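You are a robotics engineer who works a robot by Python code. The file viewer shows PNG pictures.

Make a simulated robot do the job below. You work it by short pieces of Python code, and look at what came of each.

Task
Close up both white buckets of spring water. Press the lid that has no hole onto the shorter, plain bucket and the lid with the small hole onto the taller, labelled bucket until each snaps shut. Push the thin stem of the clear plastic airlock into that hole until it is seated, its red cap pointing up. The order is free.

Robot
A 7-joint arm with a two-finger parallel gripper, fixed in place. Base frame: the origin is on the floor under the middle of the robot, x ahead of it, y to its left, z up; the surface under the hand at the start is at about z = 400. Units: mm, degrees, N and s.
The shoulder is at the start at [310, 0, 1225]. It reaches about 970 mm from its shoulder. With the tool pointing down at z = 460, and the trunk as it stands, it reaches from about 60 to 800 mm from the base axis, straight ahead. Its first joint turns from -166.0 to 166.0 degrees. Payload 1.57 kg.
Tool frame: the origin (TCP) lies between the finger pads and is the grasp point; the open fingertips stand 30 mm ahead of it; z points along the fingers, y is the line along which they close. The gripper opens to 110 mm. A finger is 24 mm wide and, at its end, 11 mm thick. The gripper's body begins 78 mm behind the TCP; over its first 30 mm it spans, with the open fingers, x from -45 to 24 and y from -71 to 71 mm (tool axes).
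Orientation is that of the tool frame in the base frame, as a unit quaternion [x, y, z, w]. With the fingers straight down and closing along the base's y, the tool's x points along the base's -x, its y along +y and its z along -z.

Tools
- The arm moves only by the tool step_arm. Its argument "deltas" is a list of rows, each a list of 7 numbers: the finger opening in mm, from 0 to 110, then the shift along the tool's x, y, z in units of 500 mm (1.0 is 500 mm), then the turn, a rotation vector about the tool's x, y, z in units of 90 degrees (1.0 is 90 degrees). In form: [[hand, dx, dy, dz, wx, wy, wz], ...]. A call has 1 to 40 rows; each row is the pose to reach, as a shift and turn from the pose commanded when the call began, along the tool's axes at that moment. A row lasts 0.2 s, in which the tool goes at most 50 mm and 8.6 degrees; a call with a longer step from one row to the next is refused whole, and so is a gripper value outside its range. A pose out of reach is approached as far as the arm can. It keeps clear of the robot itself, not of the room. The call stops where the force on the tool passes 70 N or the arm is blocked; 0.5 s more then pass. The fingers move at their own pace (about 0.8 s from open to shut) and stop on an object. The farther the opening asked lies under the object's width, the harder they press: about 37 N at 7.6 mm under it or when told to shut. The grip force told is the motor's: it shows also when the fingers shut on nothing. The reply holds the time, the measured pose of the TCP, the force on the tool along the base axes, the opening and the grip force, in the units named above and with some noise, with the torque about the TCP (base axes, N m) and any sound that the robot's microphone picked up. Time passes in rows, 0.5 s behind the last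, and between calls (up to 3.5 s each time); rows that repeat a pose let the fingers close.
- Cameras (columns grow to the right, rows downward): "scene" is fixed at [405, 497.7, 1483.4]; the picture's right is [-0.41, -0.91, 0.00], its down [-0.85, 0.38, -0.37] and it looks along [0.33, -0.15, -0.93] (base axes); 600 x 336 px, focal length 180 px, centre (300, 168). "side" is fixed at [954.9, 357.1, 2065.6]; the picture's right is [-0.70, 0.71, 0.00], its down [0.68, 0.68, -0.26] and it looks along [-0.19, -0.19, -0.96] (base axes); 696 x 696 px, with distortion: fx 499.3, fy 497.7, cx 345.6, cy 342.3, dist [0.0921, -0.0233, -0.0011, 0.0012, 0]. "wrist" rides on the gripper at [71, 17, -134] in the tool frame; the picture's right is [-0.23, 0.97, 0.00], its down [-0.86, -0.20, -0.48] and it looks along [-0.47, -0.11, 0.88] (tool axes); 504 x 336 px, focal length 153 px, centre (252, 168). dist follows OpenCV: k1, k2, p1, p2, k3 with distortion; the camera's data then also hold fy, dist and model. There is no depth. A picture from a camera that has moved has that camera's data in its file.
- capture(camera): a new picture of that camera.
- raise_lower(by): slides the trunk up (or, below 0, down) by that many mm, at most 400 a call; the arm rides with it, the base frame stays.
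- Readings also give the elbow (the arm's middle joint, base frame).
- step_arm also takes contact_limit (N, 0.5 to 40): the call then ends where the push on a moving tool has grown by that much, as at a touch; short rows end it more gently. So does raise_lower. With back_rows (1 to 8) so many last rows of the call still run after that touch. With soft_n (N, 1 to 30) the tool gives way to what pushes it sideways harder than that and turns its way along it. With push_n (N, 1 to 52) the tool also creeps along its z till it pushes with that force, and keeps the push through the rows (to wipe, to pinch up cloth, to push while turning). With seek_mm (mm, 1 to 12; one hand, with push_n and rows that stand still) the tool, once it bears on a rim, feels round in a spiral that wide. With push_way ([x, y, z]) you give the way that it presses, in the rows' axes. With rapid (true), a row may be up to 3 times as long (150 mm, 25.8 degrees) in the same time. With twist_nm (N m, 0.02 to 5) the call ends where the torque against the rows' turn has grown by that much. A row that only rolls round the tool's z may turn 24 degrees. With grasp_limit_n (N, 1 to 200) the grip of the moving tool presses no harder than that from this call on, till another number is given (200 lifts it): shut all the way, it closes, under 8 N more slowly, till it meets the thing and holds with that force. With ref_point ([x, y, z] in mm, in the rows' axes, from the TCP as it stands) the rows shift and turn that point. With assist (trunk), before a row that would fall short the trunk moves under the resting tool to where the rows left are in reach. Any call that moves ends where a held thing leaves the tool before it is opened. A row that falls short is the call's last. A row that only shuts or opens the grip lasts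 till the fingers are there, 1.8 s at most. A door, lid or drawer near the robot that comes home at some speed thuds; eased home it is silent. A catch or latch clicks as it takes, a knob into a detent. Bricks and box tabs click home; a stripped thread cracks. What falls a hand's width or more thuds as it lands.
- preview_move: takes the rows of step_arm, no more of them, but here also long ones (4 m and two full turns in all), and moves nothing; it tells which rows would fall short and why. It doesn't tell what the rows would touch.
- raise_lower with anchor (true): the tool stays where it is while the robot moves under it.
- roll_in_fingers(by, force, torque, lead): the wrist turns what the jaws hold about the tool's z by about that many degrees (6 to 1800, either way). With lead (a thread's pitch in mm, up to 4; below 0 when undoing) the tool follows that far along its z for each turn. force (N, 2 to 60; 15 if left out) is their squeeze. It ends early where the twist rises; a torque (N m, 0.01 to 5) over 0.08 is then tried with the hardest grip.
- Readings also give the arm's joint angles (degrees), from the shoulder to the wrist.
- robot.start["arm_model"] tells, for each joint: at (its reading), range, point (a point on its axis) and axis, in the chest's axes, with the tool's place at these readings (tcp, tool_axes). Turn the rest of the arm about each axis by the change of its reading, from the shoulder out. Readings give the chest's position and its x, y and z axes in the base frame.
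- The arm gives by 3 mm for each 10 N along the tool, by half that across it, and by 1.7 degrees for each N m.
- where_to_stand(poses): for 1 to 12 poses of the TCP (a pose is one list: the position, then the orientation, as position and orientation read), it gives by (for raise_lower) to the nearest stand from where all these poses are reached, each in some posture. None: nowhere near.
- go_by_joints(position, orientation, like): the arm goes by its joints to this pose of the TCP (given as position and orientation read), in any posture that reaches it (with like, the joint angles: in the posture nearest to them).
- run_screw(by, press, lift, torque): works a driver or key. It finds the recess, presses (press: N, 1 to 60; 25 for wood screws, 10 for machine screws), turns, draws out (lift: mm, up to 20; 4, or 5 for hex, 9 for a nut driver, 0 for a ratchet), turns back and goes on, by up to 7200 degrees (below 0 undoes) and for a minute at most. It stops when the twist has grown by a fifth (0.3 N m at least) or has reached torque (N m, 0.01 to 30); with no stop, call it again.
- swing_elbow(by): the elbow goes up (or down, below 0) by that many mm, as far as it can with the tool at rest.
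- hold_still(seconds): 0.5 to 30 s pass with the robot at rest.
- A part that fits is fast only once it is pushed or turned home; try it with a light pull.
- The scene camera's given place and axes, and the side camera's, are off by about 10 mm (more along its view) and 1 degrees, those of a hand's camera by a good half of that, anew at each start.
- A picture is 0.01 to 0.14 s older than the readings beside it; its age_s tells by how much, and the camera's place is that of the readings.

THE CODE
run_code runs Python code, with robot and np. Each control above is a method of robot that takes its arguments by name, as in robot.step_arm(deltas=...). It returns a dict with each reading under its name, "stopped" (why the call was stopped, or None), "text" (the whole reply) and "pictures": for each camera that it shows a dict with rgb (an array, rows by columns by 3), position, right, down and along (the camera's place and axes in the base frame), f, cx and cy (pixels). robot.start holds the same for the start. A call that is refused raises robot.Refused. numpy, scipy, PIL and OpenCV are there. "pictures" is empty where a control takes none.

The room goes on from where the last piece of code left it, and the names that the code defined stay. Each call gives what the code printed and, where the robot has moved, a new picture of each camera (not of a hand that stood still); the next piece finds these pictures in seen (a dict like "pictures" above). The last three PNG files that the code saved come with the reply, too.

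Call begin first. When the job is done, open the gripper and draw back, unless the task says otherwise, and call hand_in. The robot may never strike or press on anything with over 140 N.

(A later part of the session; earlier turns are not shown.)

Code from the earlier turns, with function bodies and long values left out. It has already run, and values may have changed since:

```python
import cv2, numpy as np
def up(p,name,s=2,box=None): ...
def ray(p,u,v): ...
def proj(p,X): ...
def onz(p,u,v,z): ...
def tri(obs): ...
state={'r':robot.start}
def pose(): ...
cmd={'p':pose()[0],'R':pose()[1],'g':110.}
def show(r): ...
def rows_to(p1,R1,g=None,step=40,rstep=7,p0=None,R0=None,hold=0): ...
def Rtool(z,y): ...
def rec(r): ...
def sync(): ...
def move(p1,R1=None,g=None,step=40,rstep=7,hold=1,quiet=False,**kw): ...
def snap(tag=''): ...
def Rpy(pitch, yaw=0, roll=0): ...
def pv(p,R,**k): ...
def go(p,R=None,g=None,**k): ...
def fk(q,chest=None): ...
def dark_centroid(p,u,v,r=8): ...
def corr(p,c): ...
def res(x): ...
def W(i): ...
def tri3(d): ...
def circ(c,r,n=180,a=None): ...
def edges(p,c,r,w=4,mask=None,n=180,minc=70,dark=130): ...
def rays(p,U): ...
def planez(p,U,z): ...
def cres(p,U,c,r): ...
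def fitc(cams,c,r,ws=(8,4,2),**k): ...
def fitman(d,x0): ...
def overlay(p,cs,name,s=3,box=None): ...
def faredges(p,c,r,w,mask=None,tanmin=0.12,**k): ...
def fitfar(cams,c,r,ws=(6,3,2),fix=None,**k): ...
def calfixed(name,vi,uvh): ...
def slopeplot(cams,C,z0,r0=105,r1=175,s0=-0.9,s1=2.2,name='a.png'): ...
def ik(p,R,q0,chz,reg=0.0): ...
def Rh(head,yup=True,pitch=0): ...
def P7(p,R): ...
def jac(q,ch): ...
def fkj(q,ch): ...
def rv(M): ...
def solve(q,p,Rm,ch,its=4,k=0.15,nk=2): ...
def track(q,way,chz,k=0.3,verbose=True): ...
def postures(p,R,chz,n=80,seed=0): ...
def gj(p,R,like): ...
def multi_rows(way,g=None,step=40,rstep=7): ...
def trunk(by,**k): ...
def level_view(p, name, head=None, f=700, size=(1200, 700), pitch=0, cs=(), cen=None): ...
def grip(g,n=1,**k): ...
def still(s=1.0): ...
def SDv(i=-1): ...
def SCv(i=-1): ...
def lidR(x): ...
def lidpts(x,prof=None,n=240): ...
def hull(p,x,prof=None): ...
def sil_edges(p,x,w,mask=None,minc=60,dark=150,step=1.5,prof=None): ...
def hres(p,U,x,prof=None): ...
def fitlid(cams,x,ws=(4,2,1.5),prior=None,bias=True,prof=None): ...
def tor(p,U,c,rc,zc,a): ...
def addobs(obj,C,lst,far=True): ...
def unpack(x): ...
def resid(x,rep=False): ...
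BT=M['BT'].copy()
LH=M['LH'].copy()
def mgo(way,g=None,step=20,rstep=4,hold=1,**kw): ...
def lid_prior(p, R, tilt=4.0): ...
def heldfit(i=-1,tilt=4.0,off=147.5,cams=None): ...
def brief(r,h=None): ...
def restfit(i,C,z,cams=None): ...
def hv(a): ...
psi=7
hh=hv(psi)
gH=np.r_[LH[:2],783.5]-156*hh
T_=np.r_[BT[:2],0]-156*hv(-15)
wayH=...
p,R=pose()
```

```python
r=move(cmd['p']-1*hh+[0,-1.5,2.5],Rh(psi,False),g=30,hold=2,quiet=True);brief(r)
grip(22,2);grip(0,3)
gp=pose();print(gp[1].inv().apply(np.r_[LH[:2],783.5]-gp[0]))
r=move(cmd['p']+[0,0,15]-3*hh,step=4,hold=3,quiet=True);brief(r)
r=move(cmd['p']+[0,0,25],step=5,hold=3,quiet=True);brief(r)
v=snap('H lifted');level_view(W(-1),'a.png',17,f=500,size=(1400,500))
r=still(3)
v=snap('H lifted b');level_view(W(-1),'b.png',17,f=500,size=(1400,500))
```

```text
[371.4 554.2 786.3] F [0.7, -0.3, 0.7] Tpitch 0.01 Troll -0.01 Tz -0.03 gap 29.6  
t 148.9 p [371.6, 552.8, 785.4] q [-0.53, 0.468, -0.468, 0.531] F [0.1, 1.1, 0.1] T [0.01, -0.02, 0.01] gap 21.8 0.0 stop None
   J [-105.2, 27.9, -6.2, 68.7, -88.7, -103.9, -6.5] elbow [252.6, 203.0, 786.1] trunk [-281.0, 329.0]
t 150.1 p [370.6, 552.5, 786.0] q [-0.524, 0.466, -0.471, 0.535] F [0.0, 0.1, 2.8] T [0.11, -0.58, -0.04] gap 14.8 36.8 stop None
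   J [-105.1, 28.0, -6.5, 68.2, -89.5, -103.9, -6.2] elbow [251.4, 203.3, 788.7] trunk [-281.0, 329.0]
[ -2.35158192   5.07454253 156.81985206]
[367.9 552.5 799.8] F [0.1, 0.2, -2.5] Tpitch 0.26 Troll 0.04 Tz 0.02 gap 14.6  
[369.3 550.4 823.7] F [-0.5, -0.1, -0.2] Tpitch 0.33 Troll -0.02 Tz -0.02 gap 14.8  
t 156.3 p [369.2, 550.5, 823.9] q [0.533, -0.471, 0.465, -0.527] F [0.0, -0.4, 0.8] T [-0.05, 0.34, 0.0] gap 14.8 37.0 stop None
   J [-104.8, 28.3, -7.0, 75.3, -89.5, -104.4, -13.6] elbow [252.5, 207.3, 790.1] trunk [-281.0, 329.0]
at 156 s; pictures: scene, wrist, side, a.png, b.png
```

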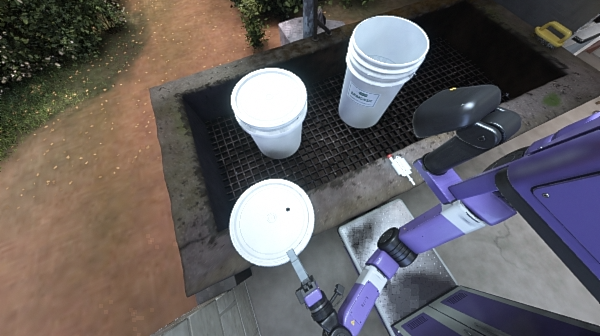

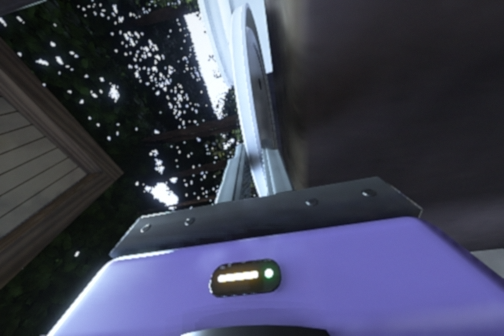

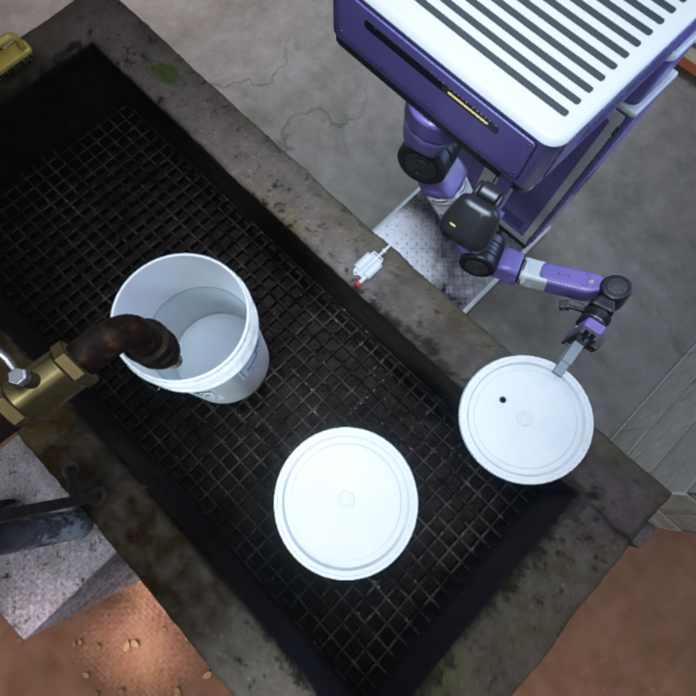

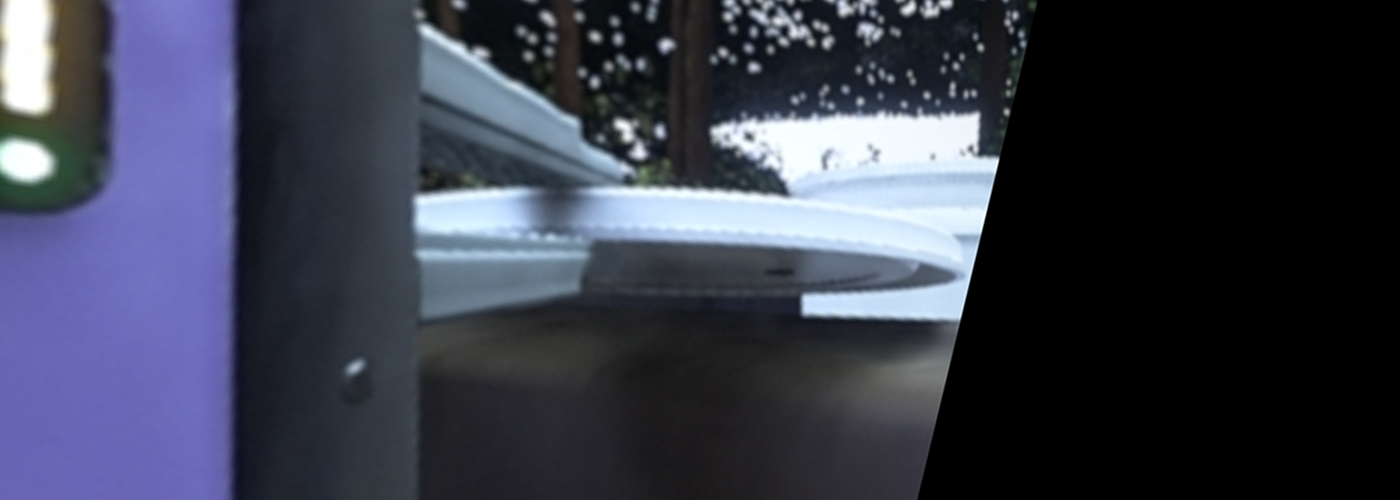

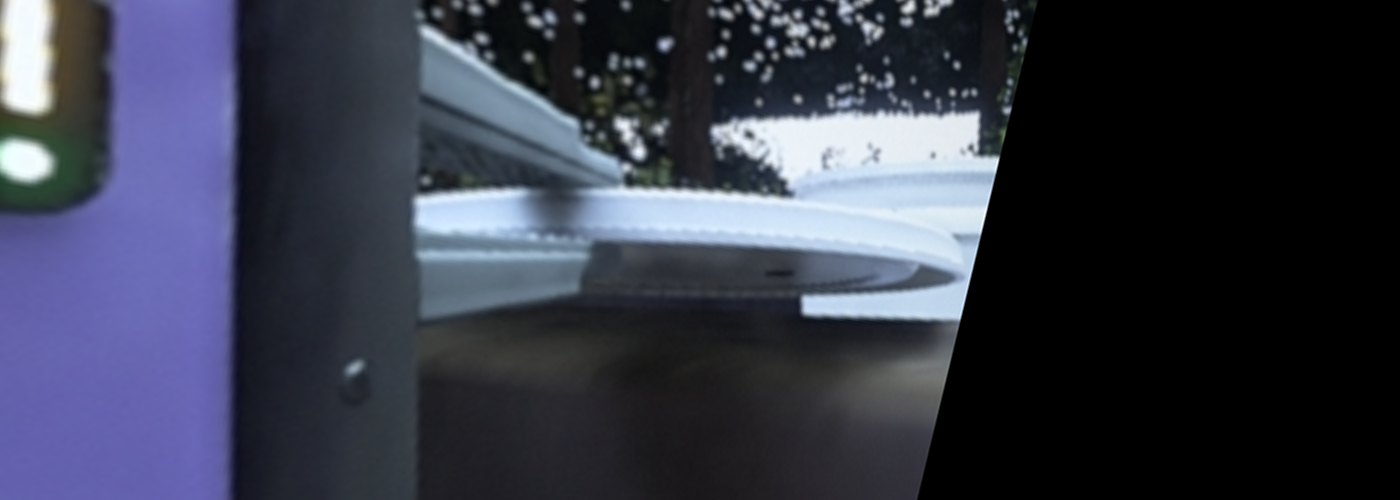

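```python
pp=np.r_[gp[0][:2],0]-15*hh
r=move(pp+[0,0,815],step=5,hold=1,quiet=True);brief(r)
r=move(pp+[0,0,787],step=3,hold=2,quiet=True,contact_limit=10);brief(r)
grip(22,2);grip(36,2)
v=snap('H down');x=restfit(-1,np.r_[LH[:2]-15*hh[:2]],791.5)
level_view(W(-1),'a.png',17,f=500,size=(1400,500))
```

```text
[357.  550.3 815.5] F [0.6, -0.5, 0.2] Tpitch 0.18 Troll 0.07 Tz -0.01 gap 14.8  
[354.  550.7 789.8] F [-0.9, 0.2, 1.9] Tpitch -0.71 Troll 0.09 Tz 0.09 gap 14.8  
t 160.9 p [356.1, 550.6, 787.2] q [-0.528, 0.47, -0.469, 0.53] F [0.3, -0.5, 0.9] T [0.0, 0.03, -0.02] gap 21.7 0.3 stop None
   J [-106.0, 28.7, -7.5, 67.6, -88.4, -106.1, -6.1] elbow [244.7, 206.5, 790.8] trunk [-281.0, 329.0]
t 161.7 p [357.0, 551.5, 787.8] q [-0.527, 0.47, -0.469, 0.531] F [-0.4, -0.4, -0.3] T [0.01, -0.02, 0.04] gap 35.8 0.0 stop None
   J [-106.1, 28.7, -7.5, 67.7, -88.3, -106.2, -6.3] elbow [244.7, 206.5, 790.8] trunk [-281.0, 329.0]
lid [513.74 574.13 791.65  -0.17   0.7 ] off [2.6 2. ] bias [0.61 0.46] [(258, 0.07), (172, 0.08)]
at 162 s; pictures: scene, wrist, side, a.png
```

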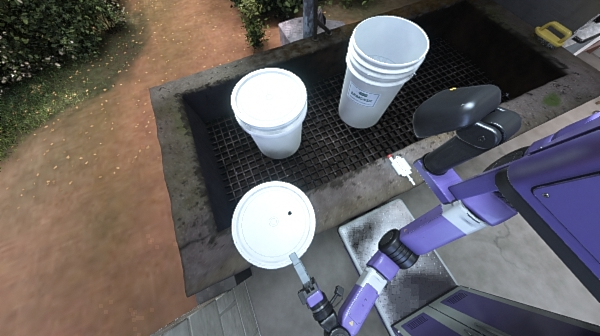

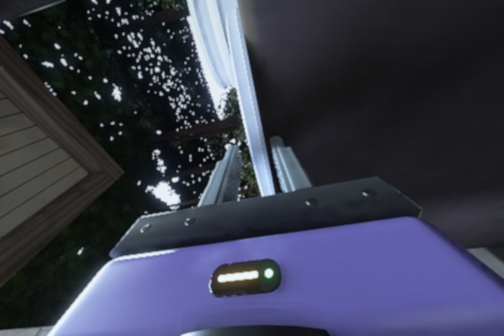

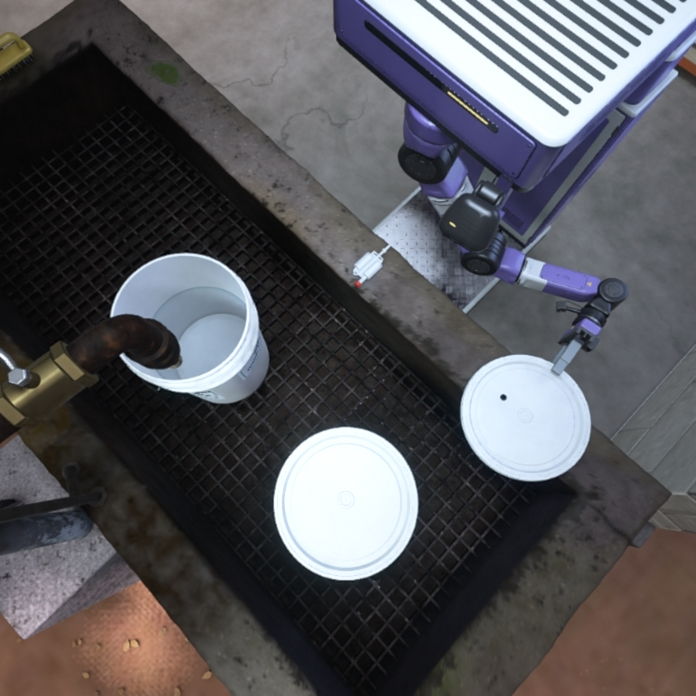

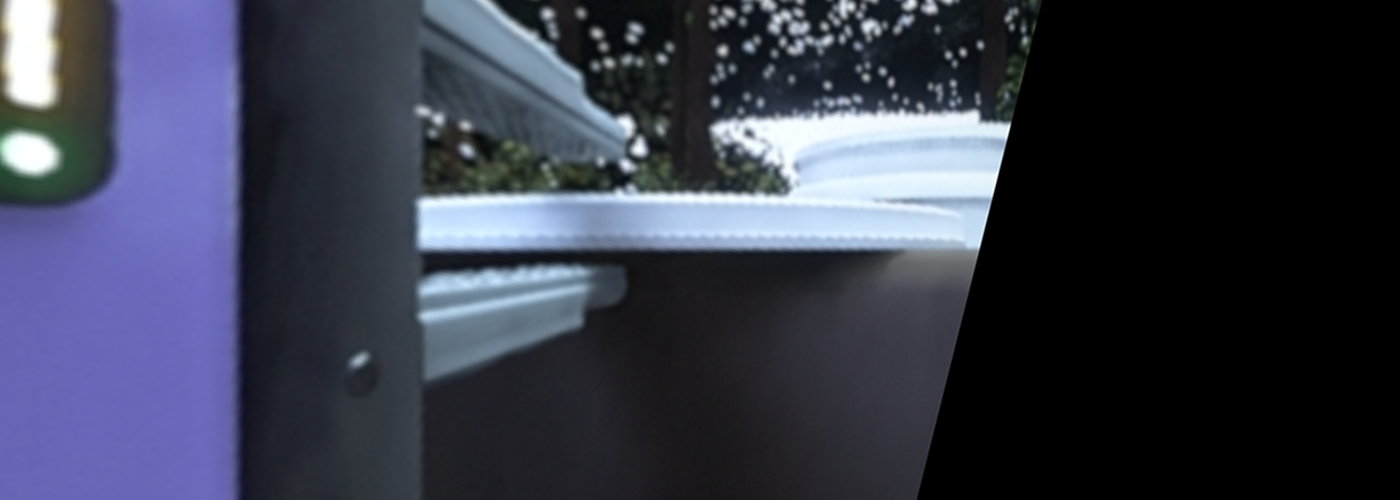

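```python
LH2=x.copy()
g2=np.r_[LH2[:2],784]-147*hh
r=move(g2+[-0.5,-1,0],Rh(psi,False),g=32,step=3,hold=2,quiet=True,contact_limit=4);brief(r)
grip(22,2);grip(0,3)
gp=pose();print(gp[1].inv().apply(np.r_[LH2[:2],783.5]-gp[0]))
r=move(cmd['p']+[0,0,15]-3*hh,step=4,hold=3,quiet=True);brief(r)
r=move(cmd['p']+[0,0,25],step=5,hold=3,quiet=True);brief(r)
v=snap('H lifted2');level_view(W(-1),'a.png',17,f=500,size=(1400,500))
heldfit()
```

```text
[367.1 556.6 784.9] F [-0.3, 0.5, 0.0] Tpitch 0.00 Troll -0.02 Tz 0.05 gap 31.9  
t 164.1 p [366.9, 556.3, 784.4] q [-0.528, 0.469, -0.469, 0.53] F [-0.1, -0.4, 0.0] T [-0.01, 0.02, 0.0] gap 21.7 0.1 stop None
   J [-104.9, 29.0, -7.4, 66.9, -88.0, -104.9, -5.8] elbow [247.0, 210.6, 787.3] trunk [-281.0, 329.0]
t 165.3 p [367.4, 555.8, 784.6] q [-0.523, 0.465, -0.474, 0.534] F [0.0, -0.2, 2.2] T [0.12, -0.61, -0.05] gap 15.3 37.5 stop None
   J [-104.7, 28.9, -7.7, 66.4, -88.8, -104.8, -5.4] elbow [248.2, 210.2, 790.5] trunk [-281.0, 329.0]
[ -0.96005816   4.06280955 147.42398918]
[364.5 555.2 799.6] F [0.1, -0.7, -2.0] Tpitch 0.12 Troll 0.06 Tz -0.04 gap 14.4  
[362.7 554.8 824.4] F [0.5, 0.7, -1.6] Tpitch 0.27 Troll 0.00 Tz -0.01 gap 14.4  
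lid [509.56 573.83 819.86  -0.52   4.29] bias [0.68 0.42] [(267, 0.12), (177, 0.11)] in tool [ -1.3   4.  148.1]
at 169 s; pictures: scene, wrist, side, a.png
```

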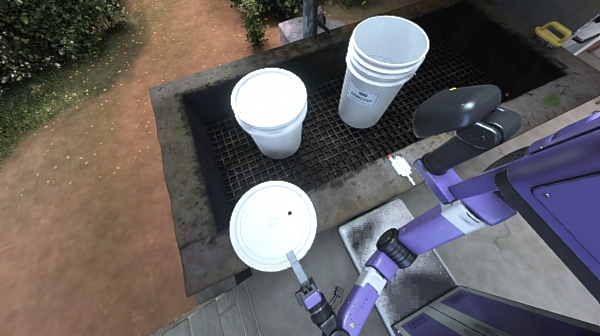

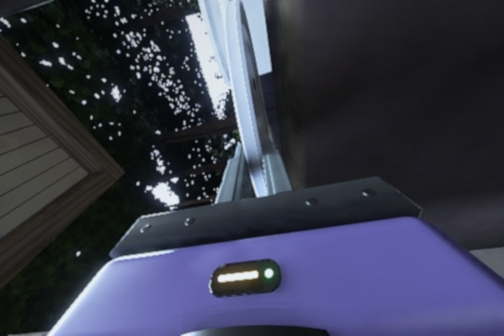

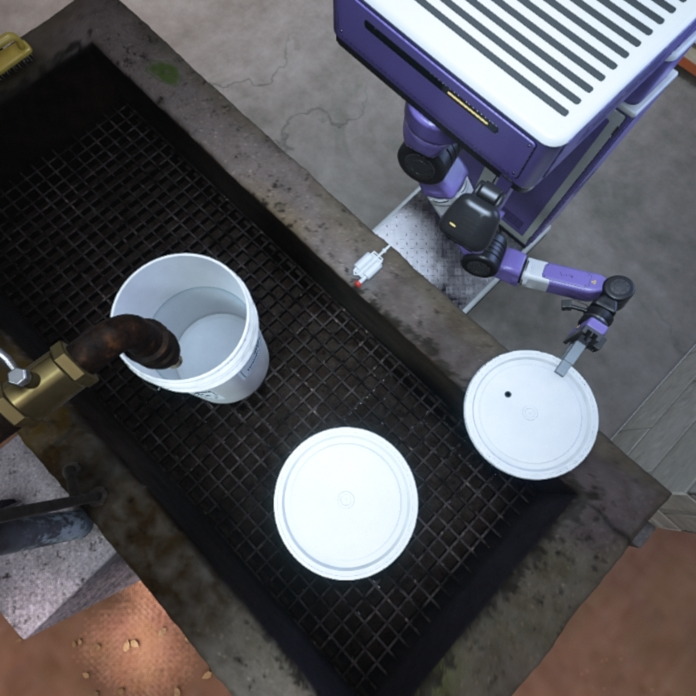

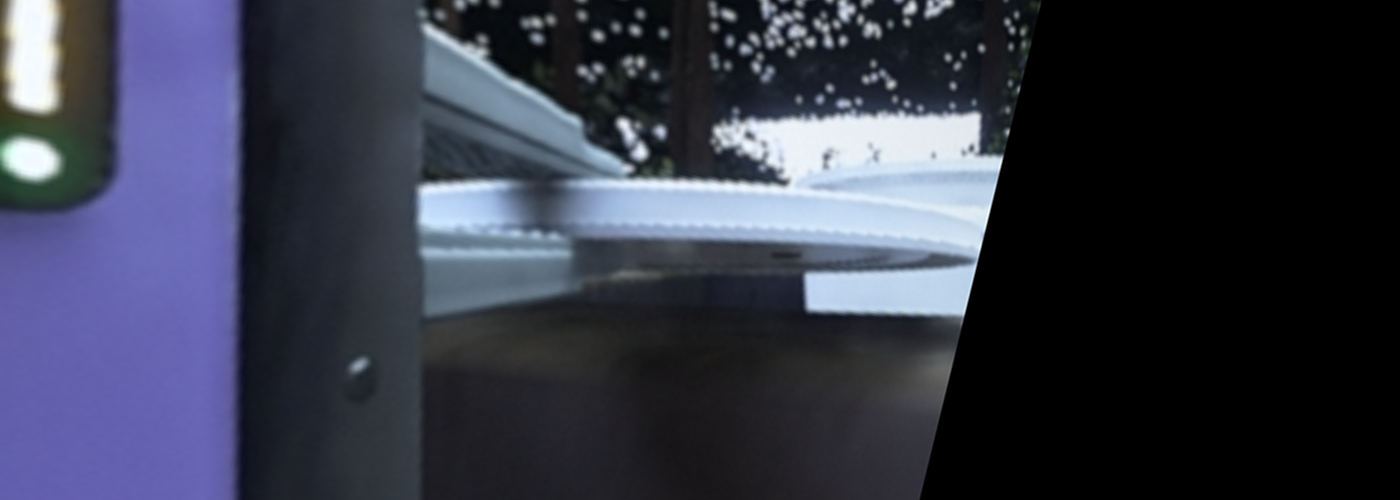

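```python
trunk(150);trunk(150)
mgo([([560,300,1075],Rh(0,False))])
v=snap('H carry1');heldfit()
```

```text
t 170.9 p [363.7, 554.4, 973.8] q [0.529, -0.47, 0.468, -0.529] F [0.0, 0.2, -1.5] T [-0.03, 0.28, -0.01] gap 14.4 37.2 stop None
   J [-105.6, 29.2, -6.5, 73.5, -90.0, -104.9, -12.8] elbow [247.9, 210.3, 939.7] trunk [-431.0, 179.0]
t 173.3 p [364.0, 556.1, 1122.9] q [0.529, -0.47, 0.468, -0.529] F [-0.4, 0.0, -2.2] T [-0.01, 0.28, 0.02] gap 14.4 37.5 stop None
   J [-105.9, 29.1, -6.1, 73.4, -90.1, -104.7, -12.6] elbow [246.3, 211.8, 1090.3] trunk [-581.0, 29.0]
t 177.4 p [559.8, 298.4, 1073.3] q [0.499, -0.501, 0.502, -0.498] F [0.5, 0.4, -2.2] T [0.03, 0.28, -0.02] gap 14.4 36.9 stop None
   J [-92.5, -11.3, 3.0, 116.2, -89.4, -90.0, -15.0] elbow [316.4, -35.4, 1024.9] trunk [-581.0, 29.0]
   err [-0.2 -1.6 -1.7] [-0.11 -0.   -0.34]
lid [ 705.48  301.48 1066.77    0.02    4.25] bias [1.03 0.64] [(271, 0.11), (95, 0.15)] in tool [ -4.    6.5 145.7]
at 177 s; pictures: scene, wrist, side
```

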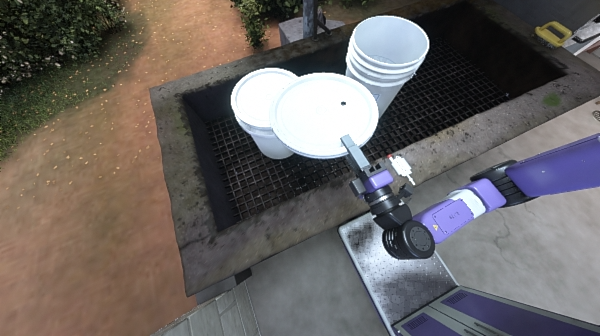

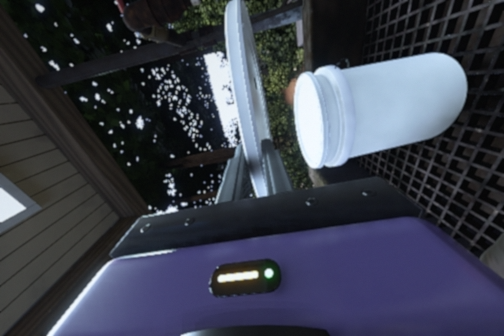

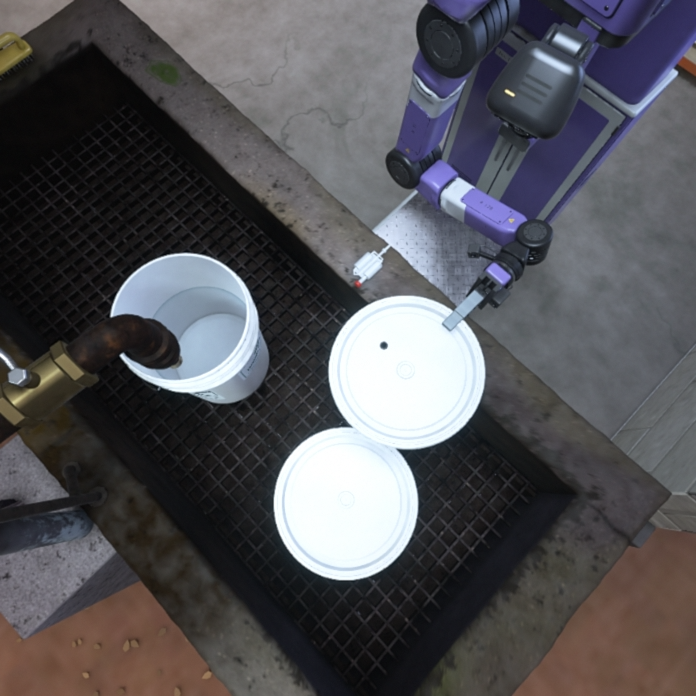

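```python
h=hv(-15);tp=np.r_[BT[:2],0]-147.5*h
mgo([([700,50,1070],Rh(-10,False)),(tp+[0,0,1070],Rh(-15,False)),(tp+[0,0,1047],Rh(-15,False))],hold=3)
v=snap('over T');x=heldfit();heldfit(cams=[SDv()]);heldfit(cams=[SCv()])
level_view(W(-1),'a.png',-5,f=600,size=(1400,500));up(v['side'],'b.png',5,(90,220,300,420));up(v['scene'],'c.png',8,(330,0,460,130))
```

```text
t 183.4 p [808.3, -106.8, 1045.5] q [-0.429, 0.564, -0.561, 0.428] F [-0.6, -0.4, -2.4] T [0.09, 0.27, -0.01] gap 14.4 37.8 stop None
   J [-82.0, -42.7, 48.1, 115.8, -62.9, -55.2, 6.0] elbow [305.3, -241.4, 1107.0] trunk [-581.0, 29.0]
   err [-2.  -1.9 -1.5] [ 0.14  0.21 -0.4 ]
lid [ 951.21 -144.67 1037.71    1.11    4.69] bias [1.16 0.63] [(160, 0.07), (96, 0.19)] in tool [ -1.4   7.2 147.9]
lid [ 950.9  -142.48 1042.03    1.12    4.17] bias [0.87] [(164, 0.11)] in tool [ -3.5   2.9 147. ]
lid [ 945.36 -138.44 1041.99    1.11    4.57] bias [0.41] [(97, 0.12)] in tool [ -5.9   2.9 140.6]
at 183 s; pictures: scene, wrist, side, a.png, b.png, c.png
```

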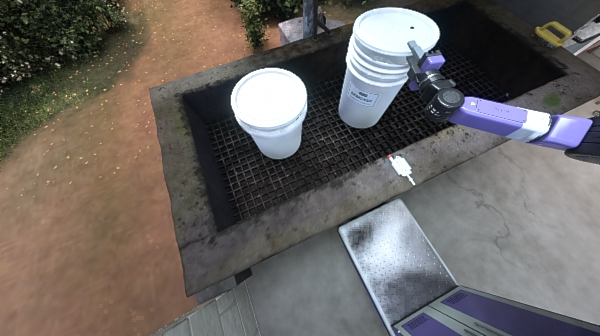

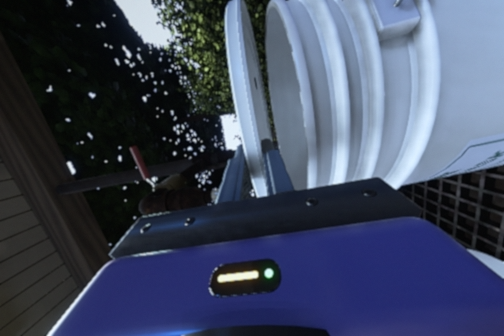

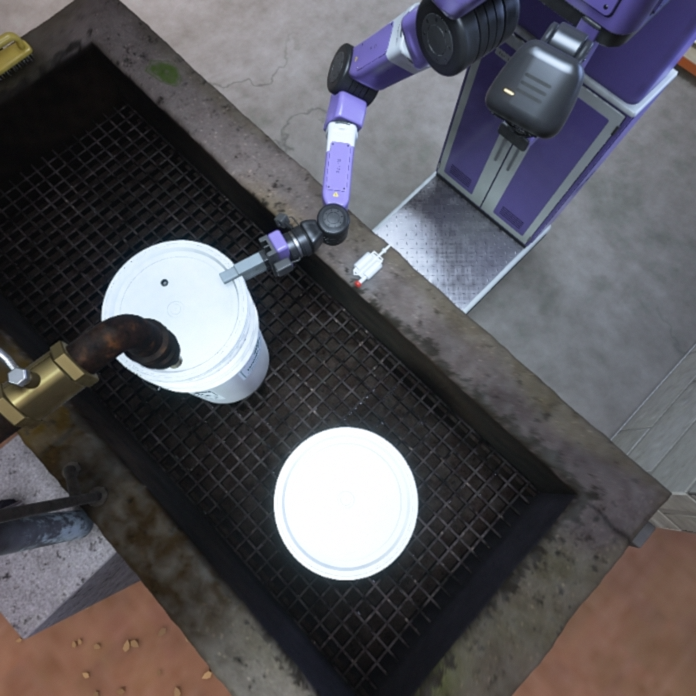

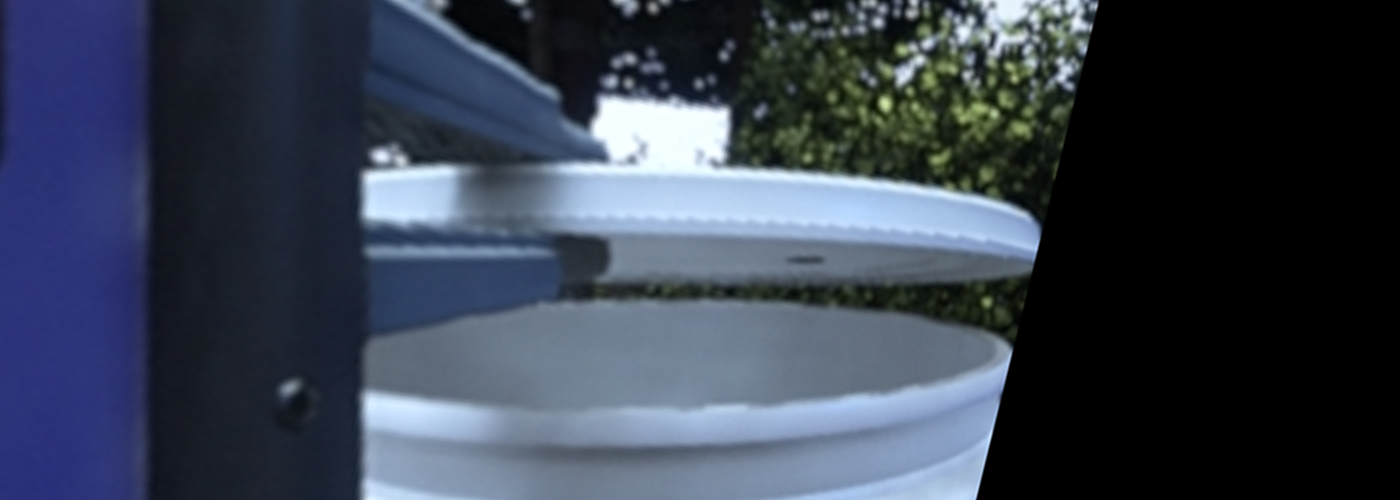

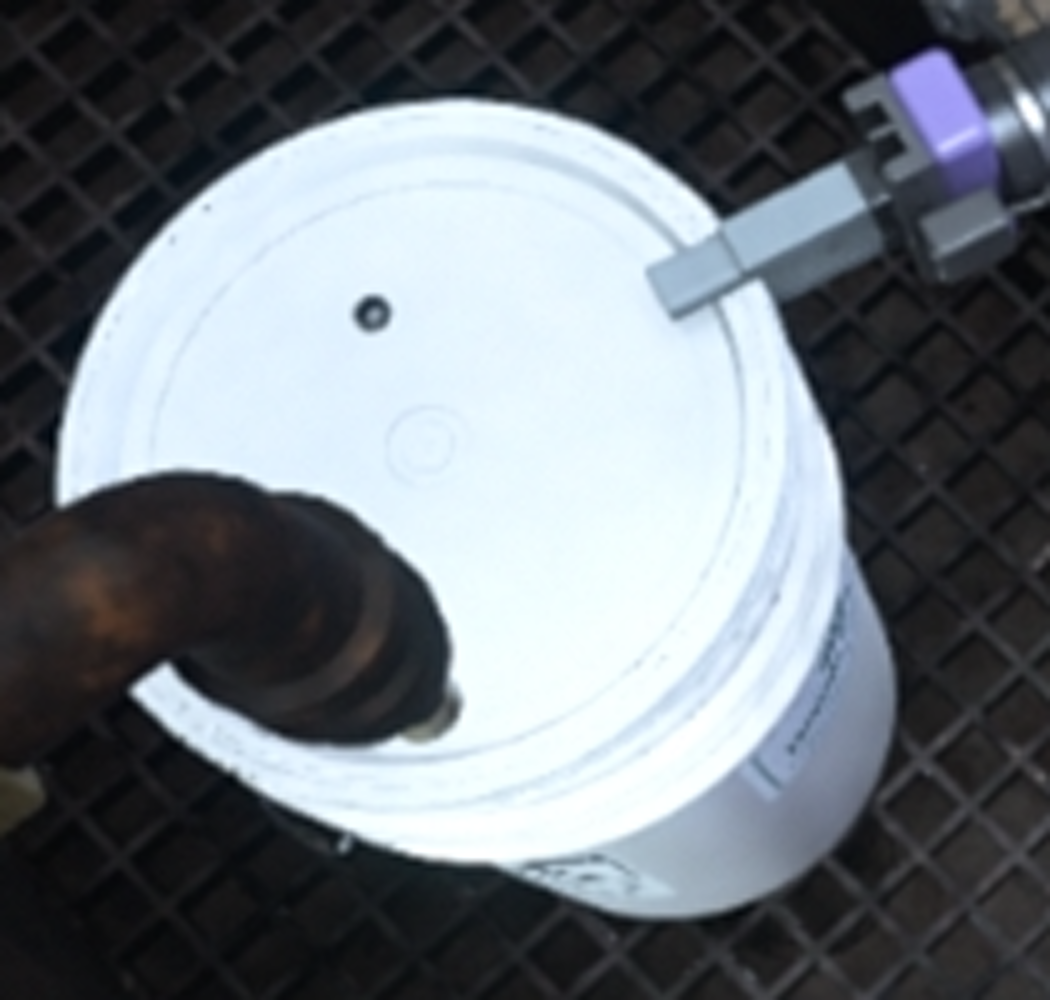

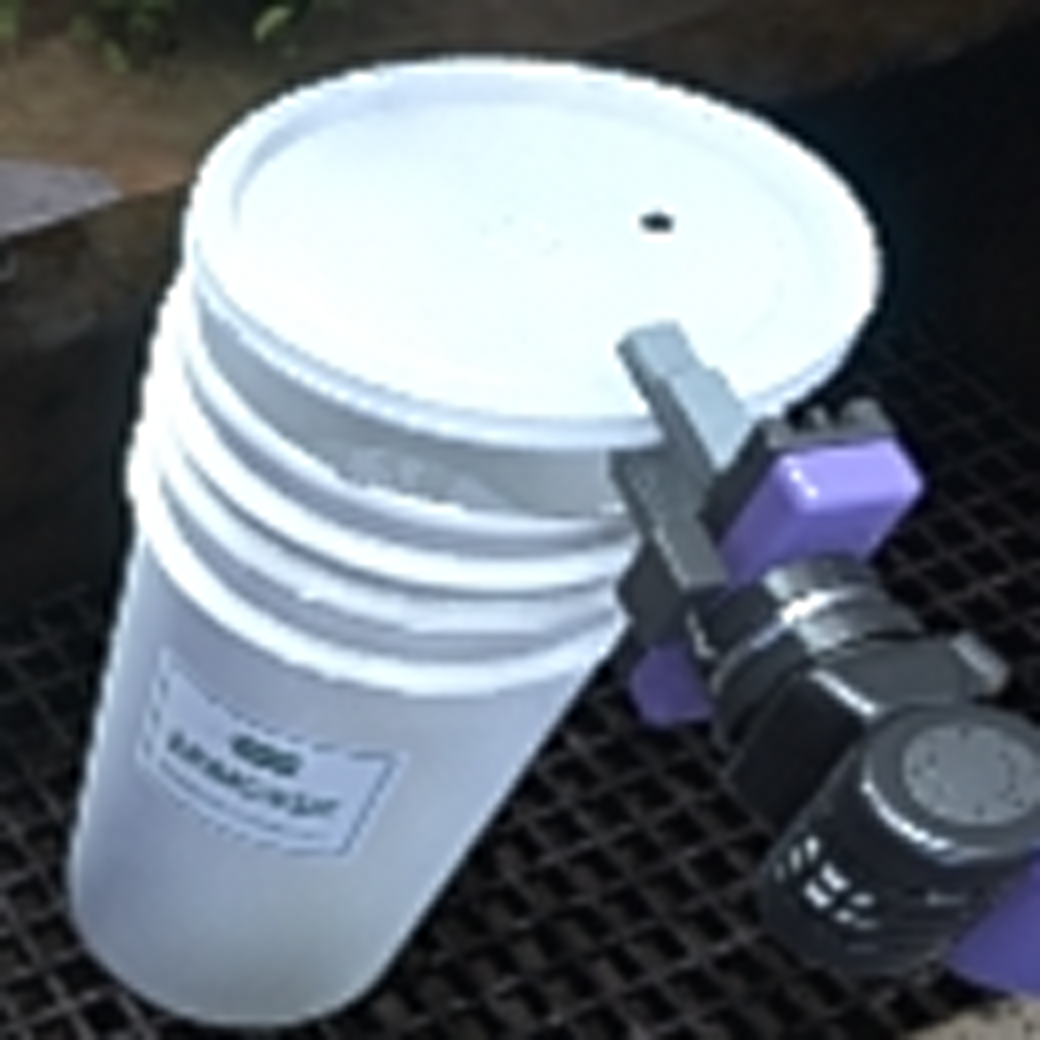

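```python
def servo(p1,R1=None,n=2,tol=0.6,**k):
    # go to p1 and trim by the measured pose
    p1=np.array(p1,float)
    r=move(p1+state.get('bias',np.zeros(3)),R1,hold=3,quiet=True,**k)
    for _ in range(n):
        if r['stopped']:break
        e=p1-pose()[0]
        if np.abs(e).max()<tol:break
        r=move(cmd['p']+0.7*e,hold=3,quiet=True,**k)
    state['bias']=np.clip(cmd['p']-p1,-2.5,2.5) if not r['stopped'] else np.zeros(3)
    return r
state['bias']=np.zeros(3)
tq=np.array([811.8,-105.7])
for z in (1036,1031,1028,1025.5):
    r=servo(np.r_[tq,z],step=3,contact_limit=4);t=brief(r)
    if r['stopped'] or t<0.1:break
v=snap('T low');x=heldfit(tilt=4.7)
level_view(W(-1),'a.png',-5,f=600,size=(1400,500))
```

```text
[ 812.2 -107.  1035.8] F [-0.6, 0.3, -2.2] Tpitch 0.26 Troll 0.01 Tz 0.00 gap 14.4  
[ 811.7 -105.8 1030.9] F [-0.4, 0.5, -2.0] Tpitch 0.23 Troll 0.02 Tz 0.00 gap 14.4  
[ 811.  -105.  1028.4] F [-0.3, 0.0, -2.5] Tpitch 0.31 Troll -0.01 Tz 0.00 gap 14.4  
[ 810.8 -106.7 1024.8] F [0.8, -0.4, -2.0] Tpitch 0.29 Troll -0.02 Tz -0.02 gap 14.4  
lid [ 954.23 -143.78 1017.79    1.23    4.79] bias [1.2  0.67] [(160, 0.08), (93, 0.17)] in tool [ -2.3   6.4 148.2]
at 196 s; pictures: scene, wrist, side, a.png
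```

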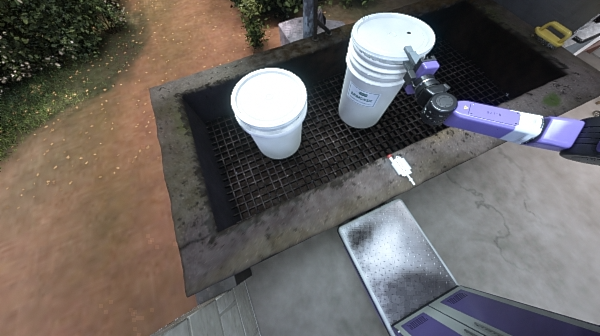

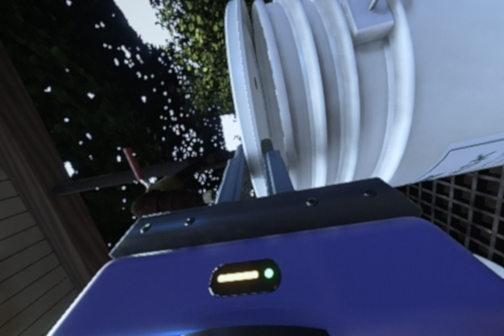

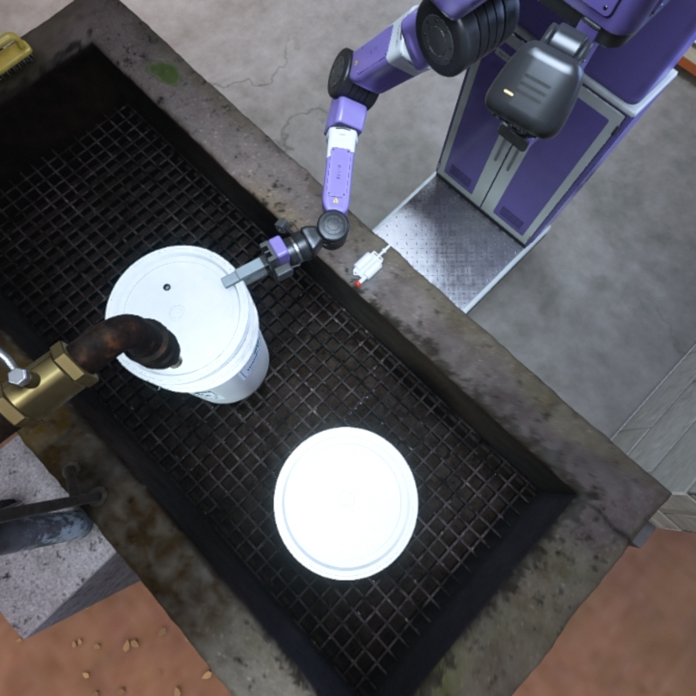

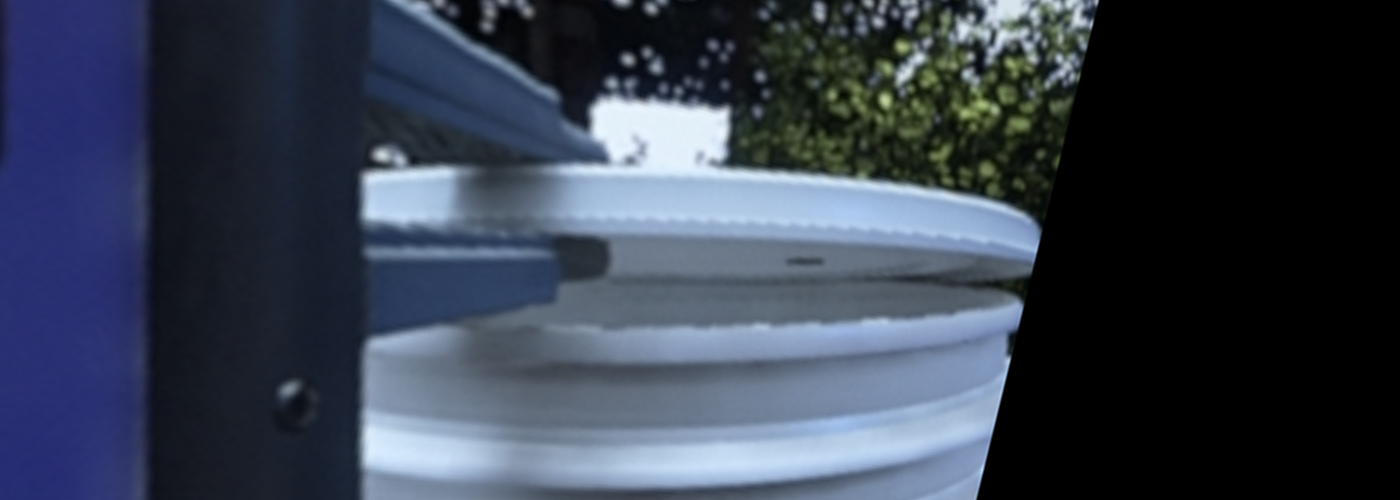

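```python
for pt in (0,0.5,1.0,1.5,2.0):
    r=servo(np.r_[tq,1022.8],Rh(-15,False,pt),n=1,tol=1.0,contact_limit=4);t=brief(r)
    print('   pitch',np.degrees(-np.arcsin(pose()[1].apply([0,0,1])[2])).round(2))
    if r['stopped'] or t<0.12:break
v=snap('T hooked');x=heldfit(tilt=4.7)
level_view(W(-1),'a.png',-5,f=600,size=(1400,500))
```

```text
[ 811.7 -106.  1022.5] F [-0.3, 0.6, -1.9] Tpitch 0.30 Troll 0.02 Tz -0.03 gap 14.4  
   pitch 0.24
[ 812.3 -106.5 1022. ] F [-0.5, 1.3, -1.5] Tpitch 0.32 Troll 0.02 Tz -0.01 gap 14.4  
   pitch 0.63
[ 812.7 -106.1 1022.5] F [-0.1, 0.5, -2.1] Tpitch 0.25 Troll 0.04 Tz 0.02 gap 14.4  
   pitch 1.23
[ 812.3 -106.  1022.1] F [0.0, -1.0, -1.1] Tpitch -0.03 Troll -0.02 Tz 0.03 gap 14.4  
   pitch 1.23
lid [ 954.47 -143.01 1012.76    1.47    5.73] bias [1.15 0.65] [(162, 0.07), (92, 0.13)] in tool [ -1.9   6.2 147.1]
at 200 s; pictures: scene, wrist, side, a.png
```

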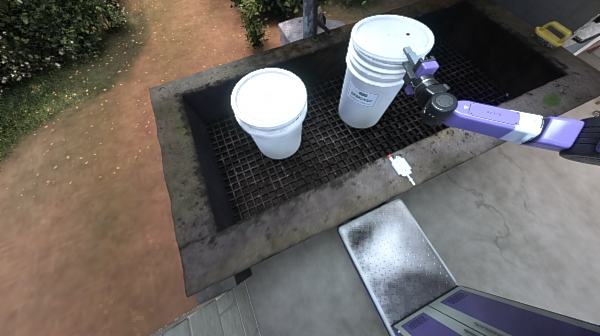

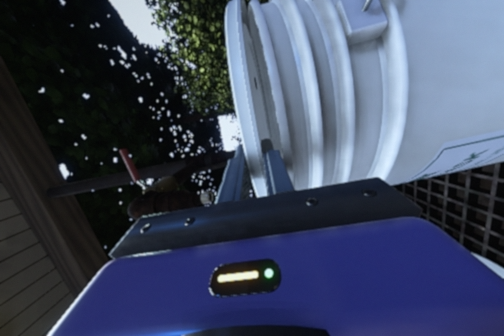

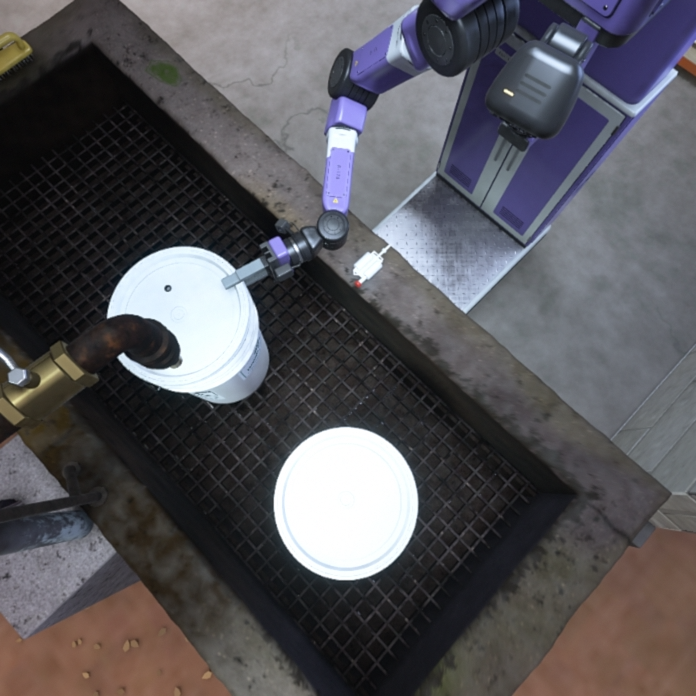

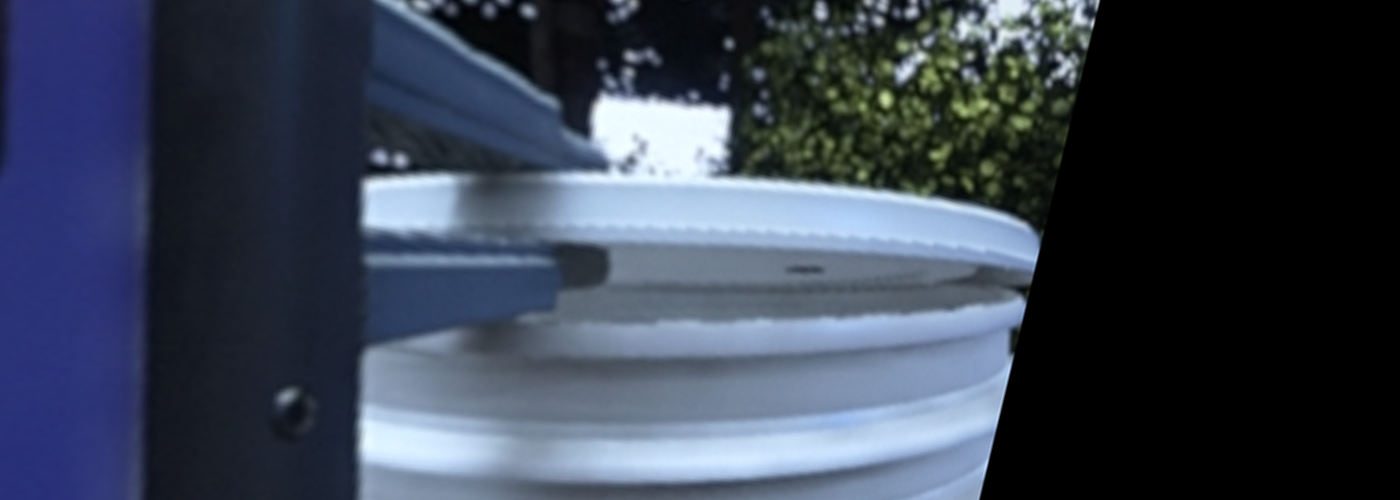

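```python
p0=cmd['p'].copy()
r=move(p0+[0,0,2],g=23,hold=4,quiet=True);brief(r)
r=move(p0+[0,0,2]-20*h,step=2,hold=2,quiet=True,contact_limit=6);brief(r)
v=snap('T back20');x=heldfit(off=164);level_view(W(-1),'a.png',-5,f=600,size=(1400,500))
off=(x[:2]-BT[:2]);print('off',off)
if np.linalg.norm(off)<6 and not r['stopped']:
    r=move(cmd['p']+[0,0,-5],step=1,hold=2,quiet=True,contact_limit=3);brief(r)
    if r['stopped']:
        r=move(cmd['p']+[0,0,1.5],step=1,hold=2,quiet=True);brief(r)
    r=move(cmd['p']-36*h,step=2,hold=3,quiet=True,contact_limit=6);brief(r);print(r['text'])
    v=snap('T released')
    level_view(W(-1),'b.png',-5,f=700,size=(1400,500));up(v['side'],'c.png',5,(90,220,300,420))
    restfit(-1,BT,998)
```

```text
[ 811.9 -104.4 1024.6] F [0.3, 0.0, -0.6] Tpitch 0.01 Troll 0.01 Tz 0.00 gap 22.8  
[ 793.3 -100.4 1024. ] F [-0.1, -0.6, -1.9] Tpitch -0.01 Troll 0.01 Tz -0.04 gap 22.8  
lid [ 948.55 -141.33 1012.48    1.46    5.41] bias [1.27 0.61] [(153, 0.07), (88, 0.13)] in tool [ -1.6   7.  160.8]
off [-4.23886265  1.78378495]
[ 791.7 -100.8 1019.4] F [0.7, -0.9, -1.7] Tpitch 0.03 Troll 0.02 Tz 0.03 gap 22.8  
[ 757.6  -91.  1020.2] F [0.0, 0.2, -0.1] Tpitch -0.00 Troll -0.01 Tz 0.01 gap 22.7  
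time_s: 210.6
position: [757.6, -91.0, 1020.2]
orientation: [-0.433, 0.571, -0.553, 0.424]
wrist_force: [0.0, 0.2, -0.1]
mean force: [0.06, 0.27, 0.16]
wrist_torque: [-0.01, 0.0, 0.01]
finger_gap: 22.7
finger_force: 0.1
joint angles: [-76.7, -44.6, 37.2, 118.6, -67.8, -59.6, 9.3]
elbow: [274.4, -243.7, 1114.2]
joints allow a turn about the tool's z of: [360.0, -220.0]
trunk travel left (down, up): [-581.0, 29.0]
chest position: [310.6, -0.2, 1405.0]
chest axes: [[1.0, 0.0, -0.0004], [0.0, 1.0, 0.0002], [0.0004, -0.0002, 1.0]]
lid [ 948.54 -141.31 1000.78   -0.89    2.68] off [-4.2  1.8] bias [1.67 1.02] [(170, 0.09), (88, 0.15)]
at 211 s; pictures: scene, wrist, side, a.png, b.png, c.png
```

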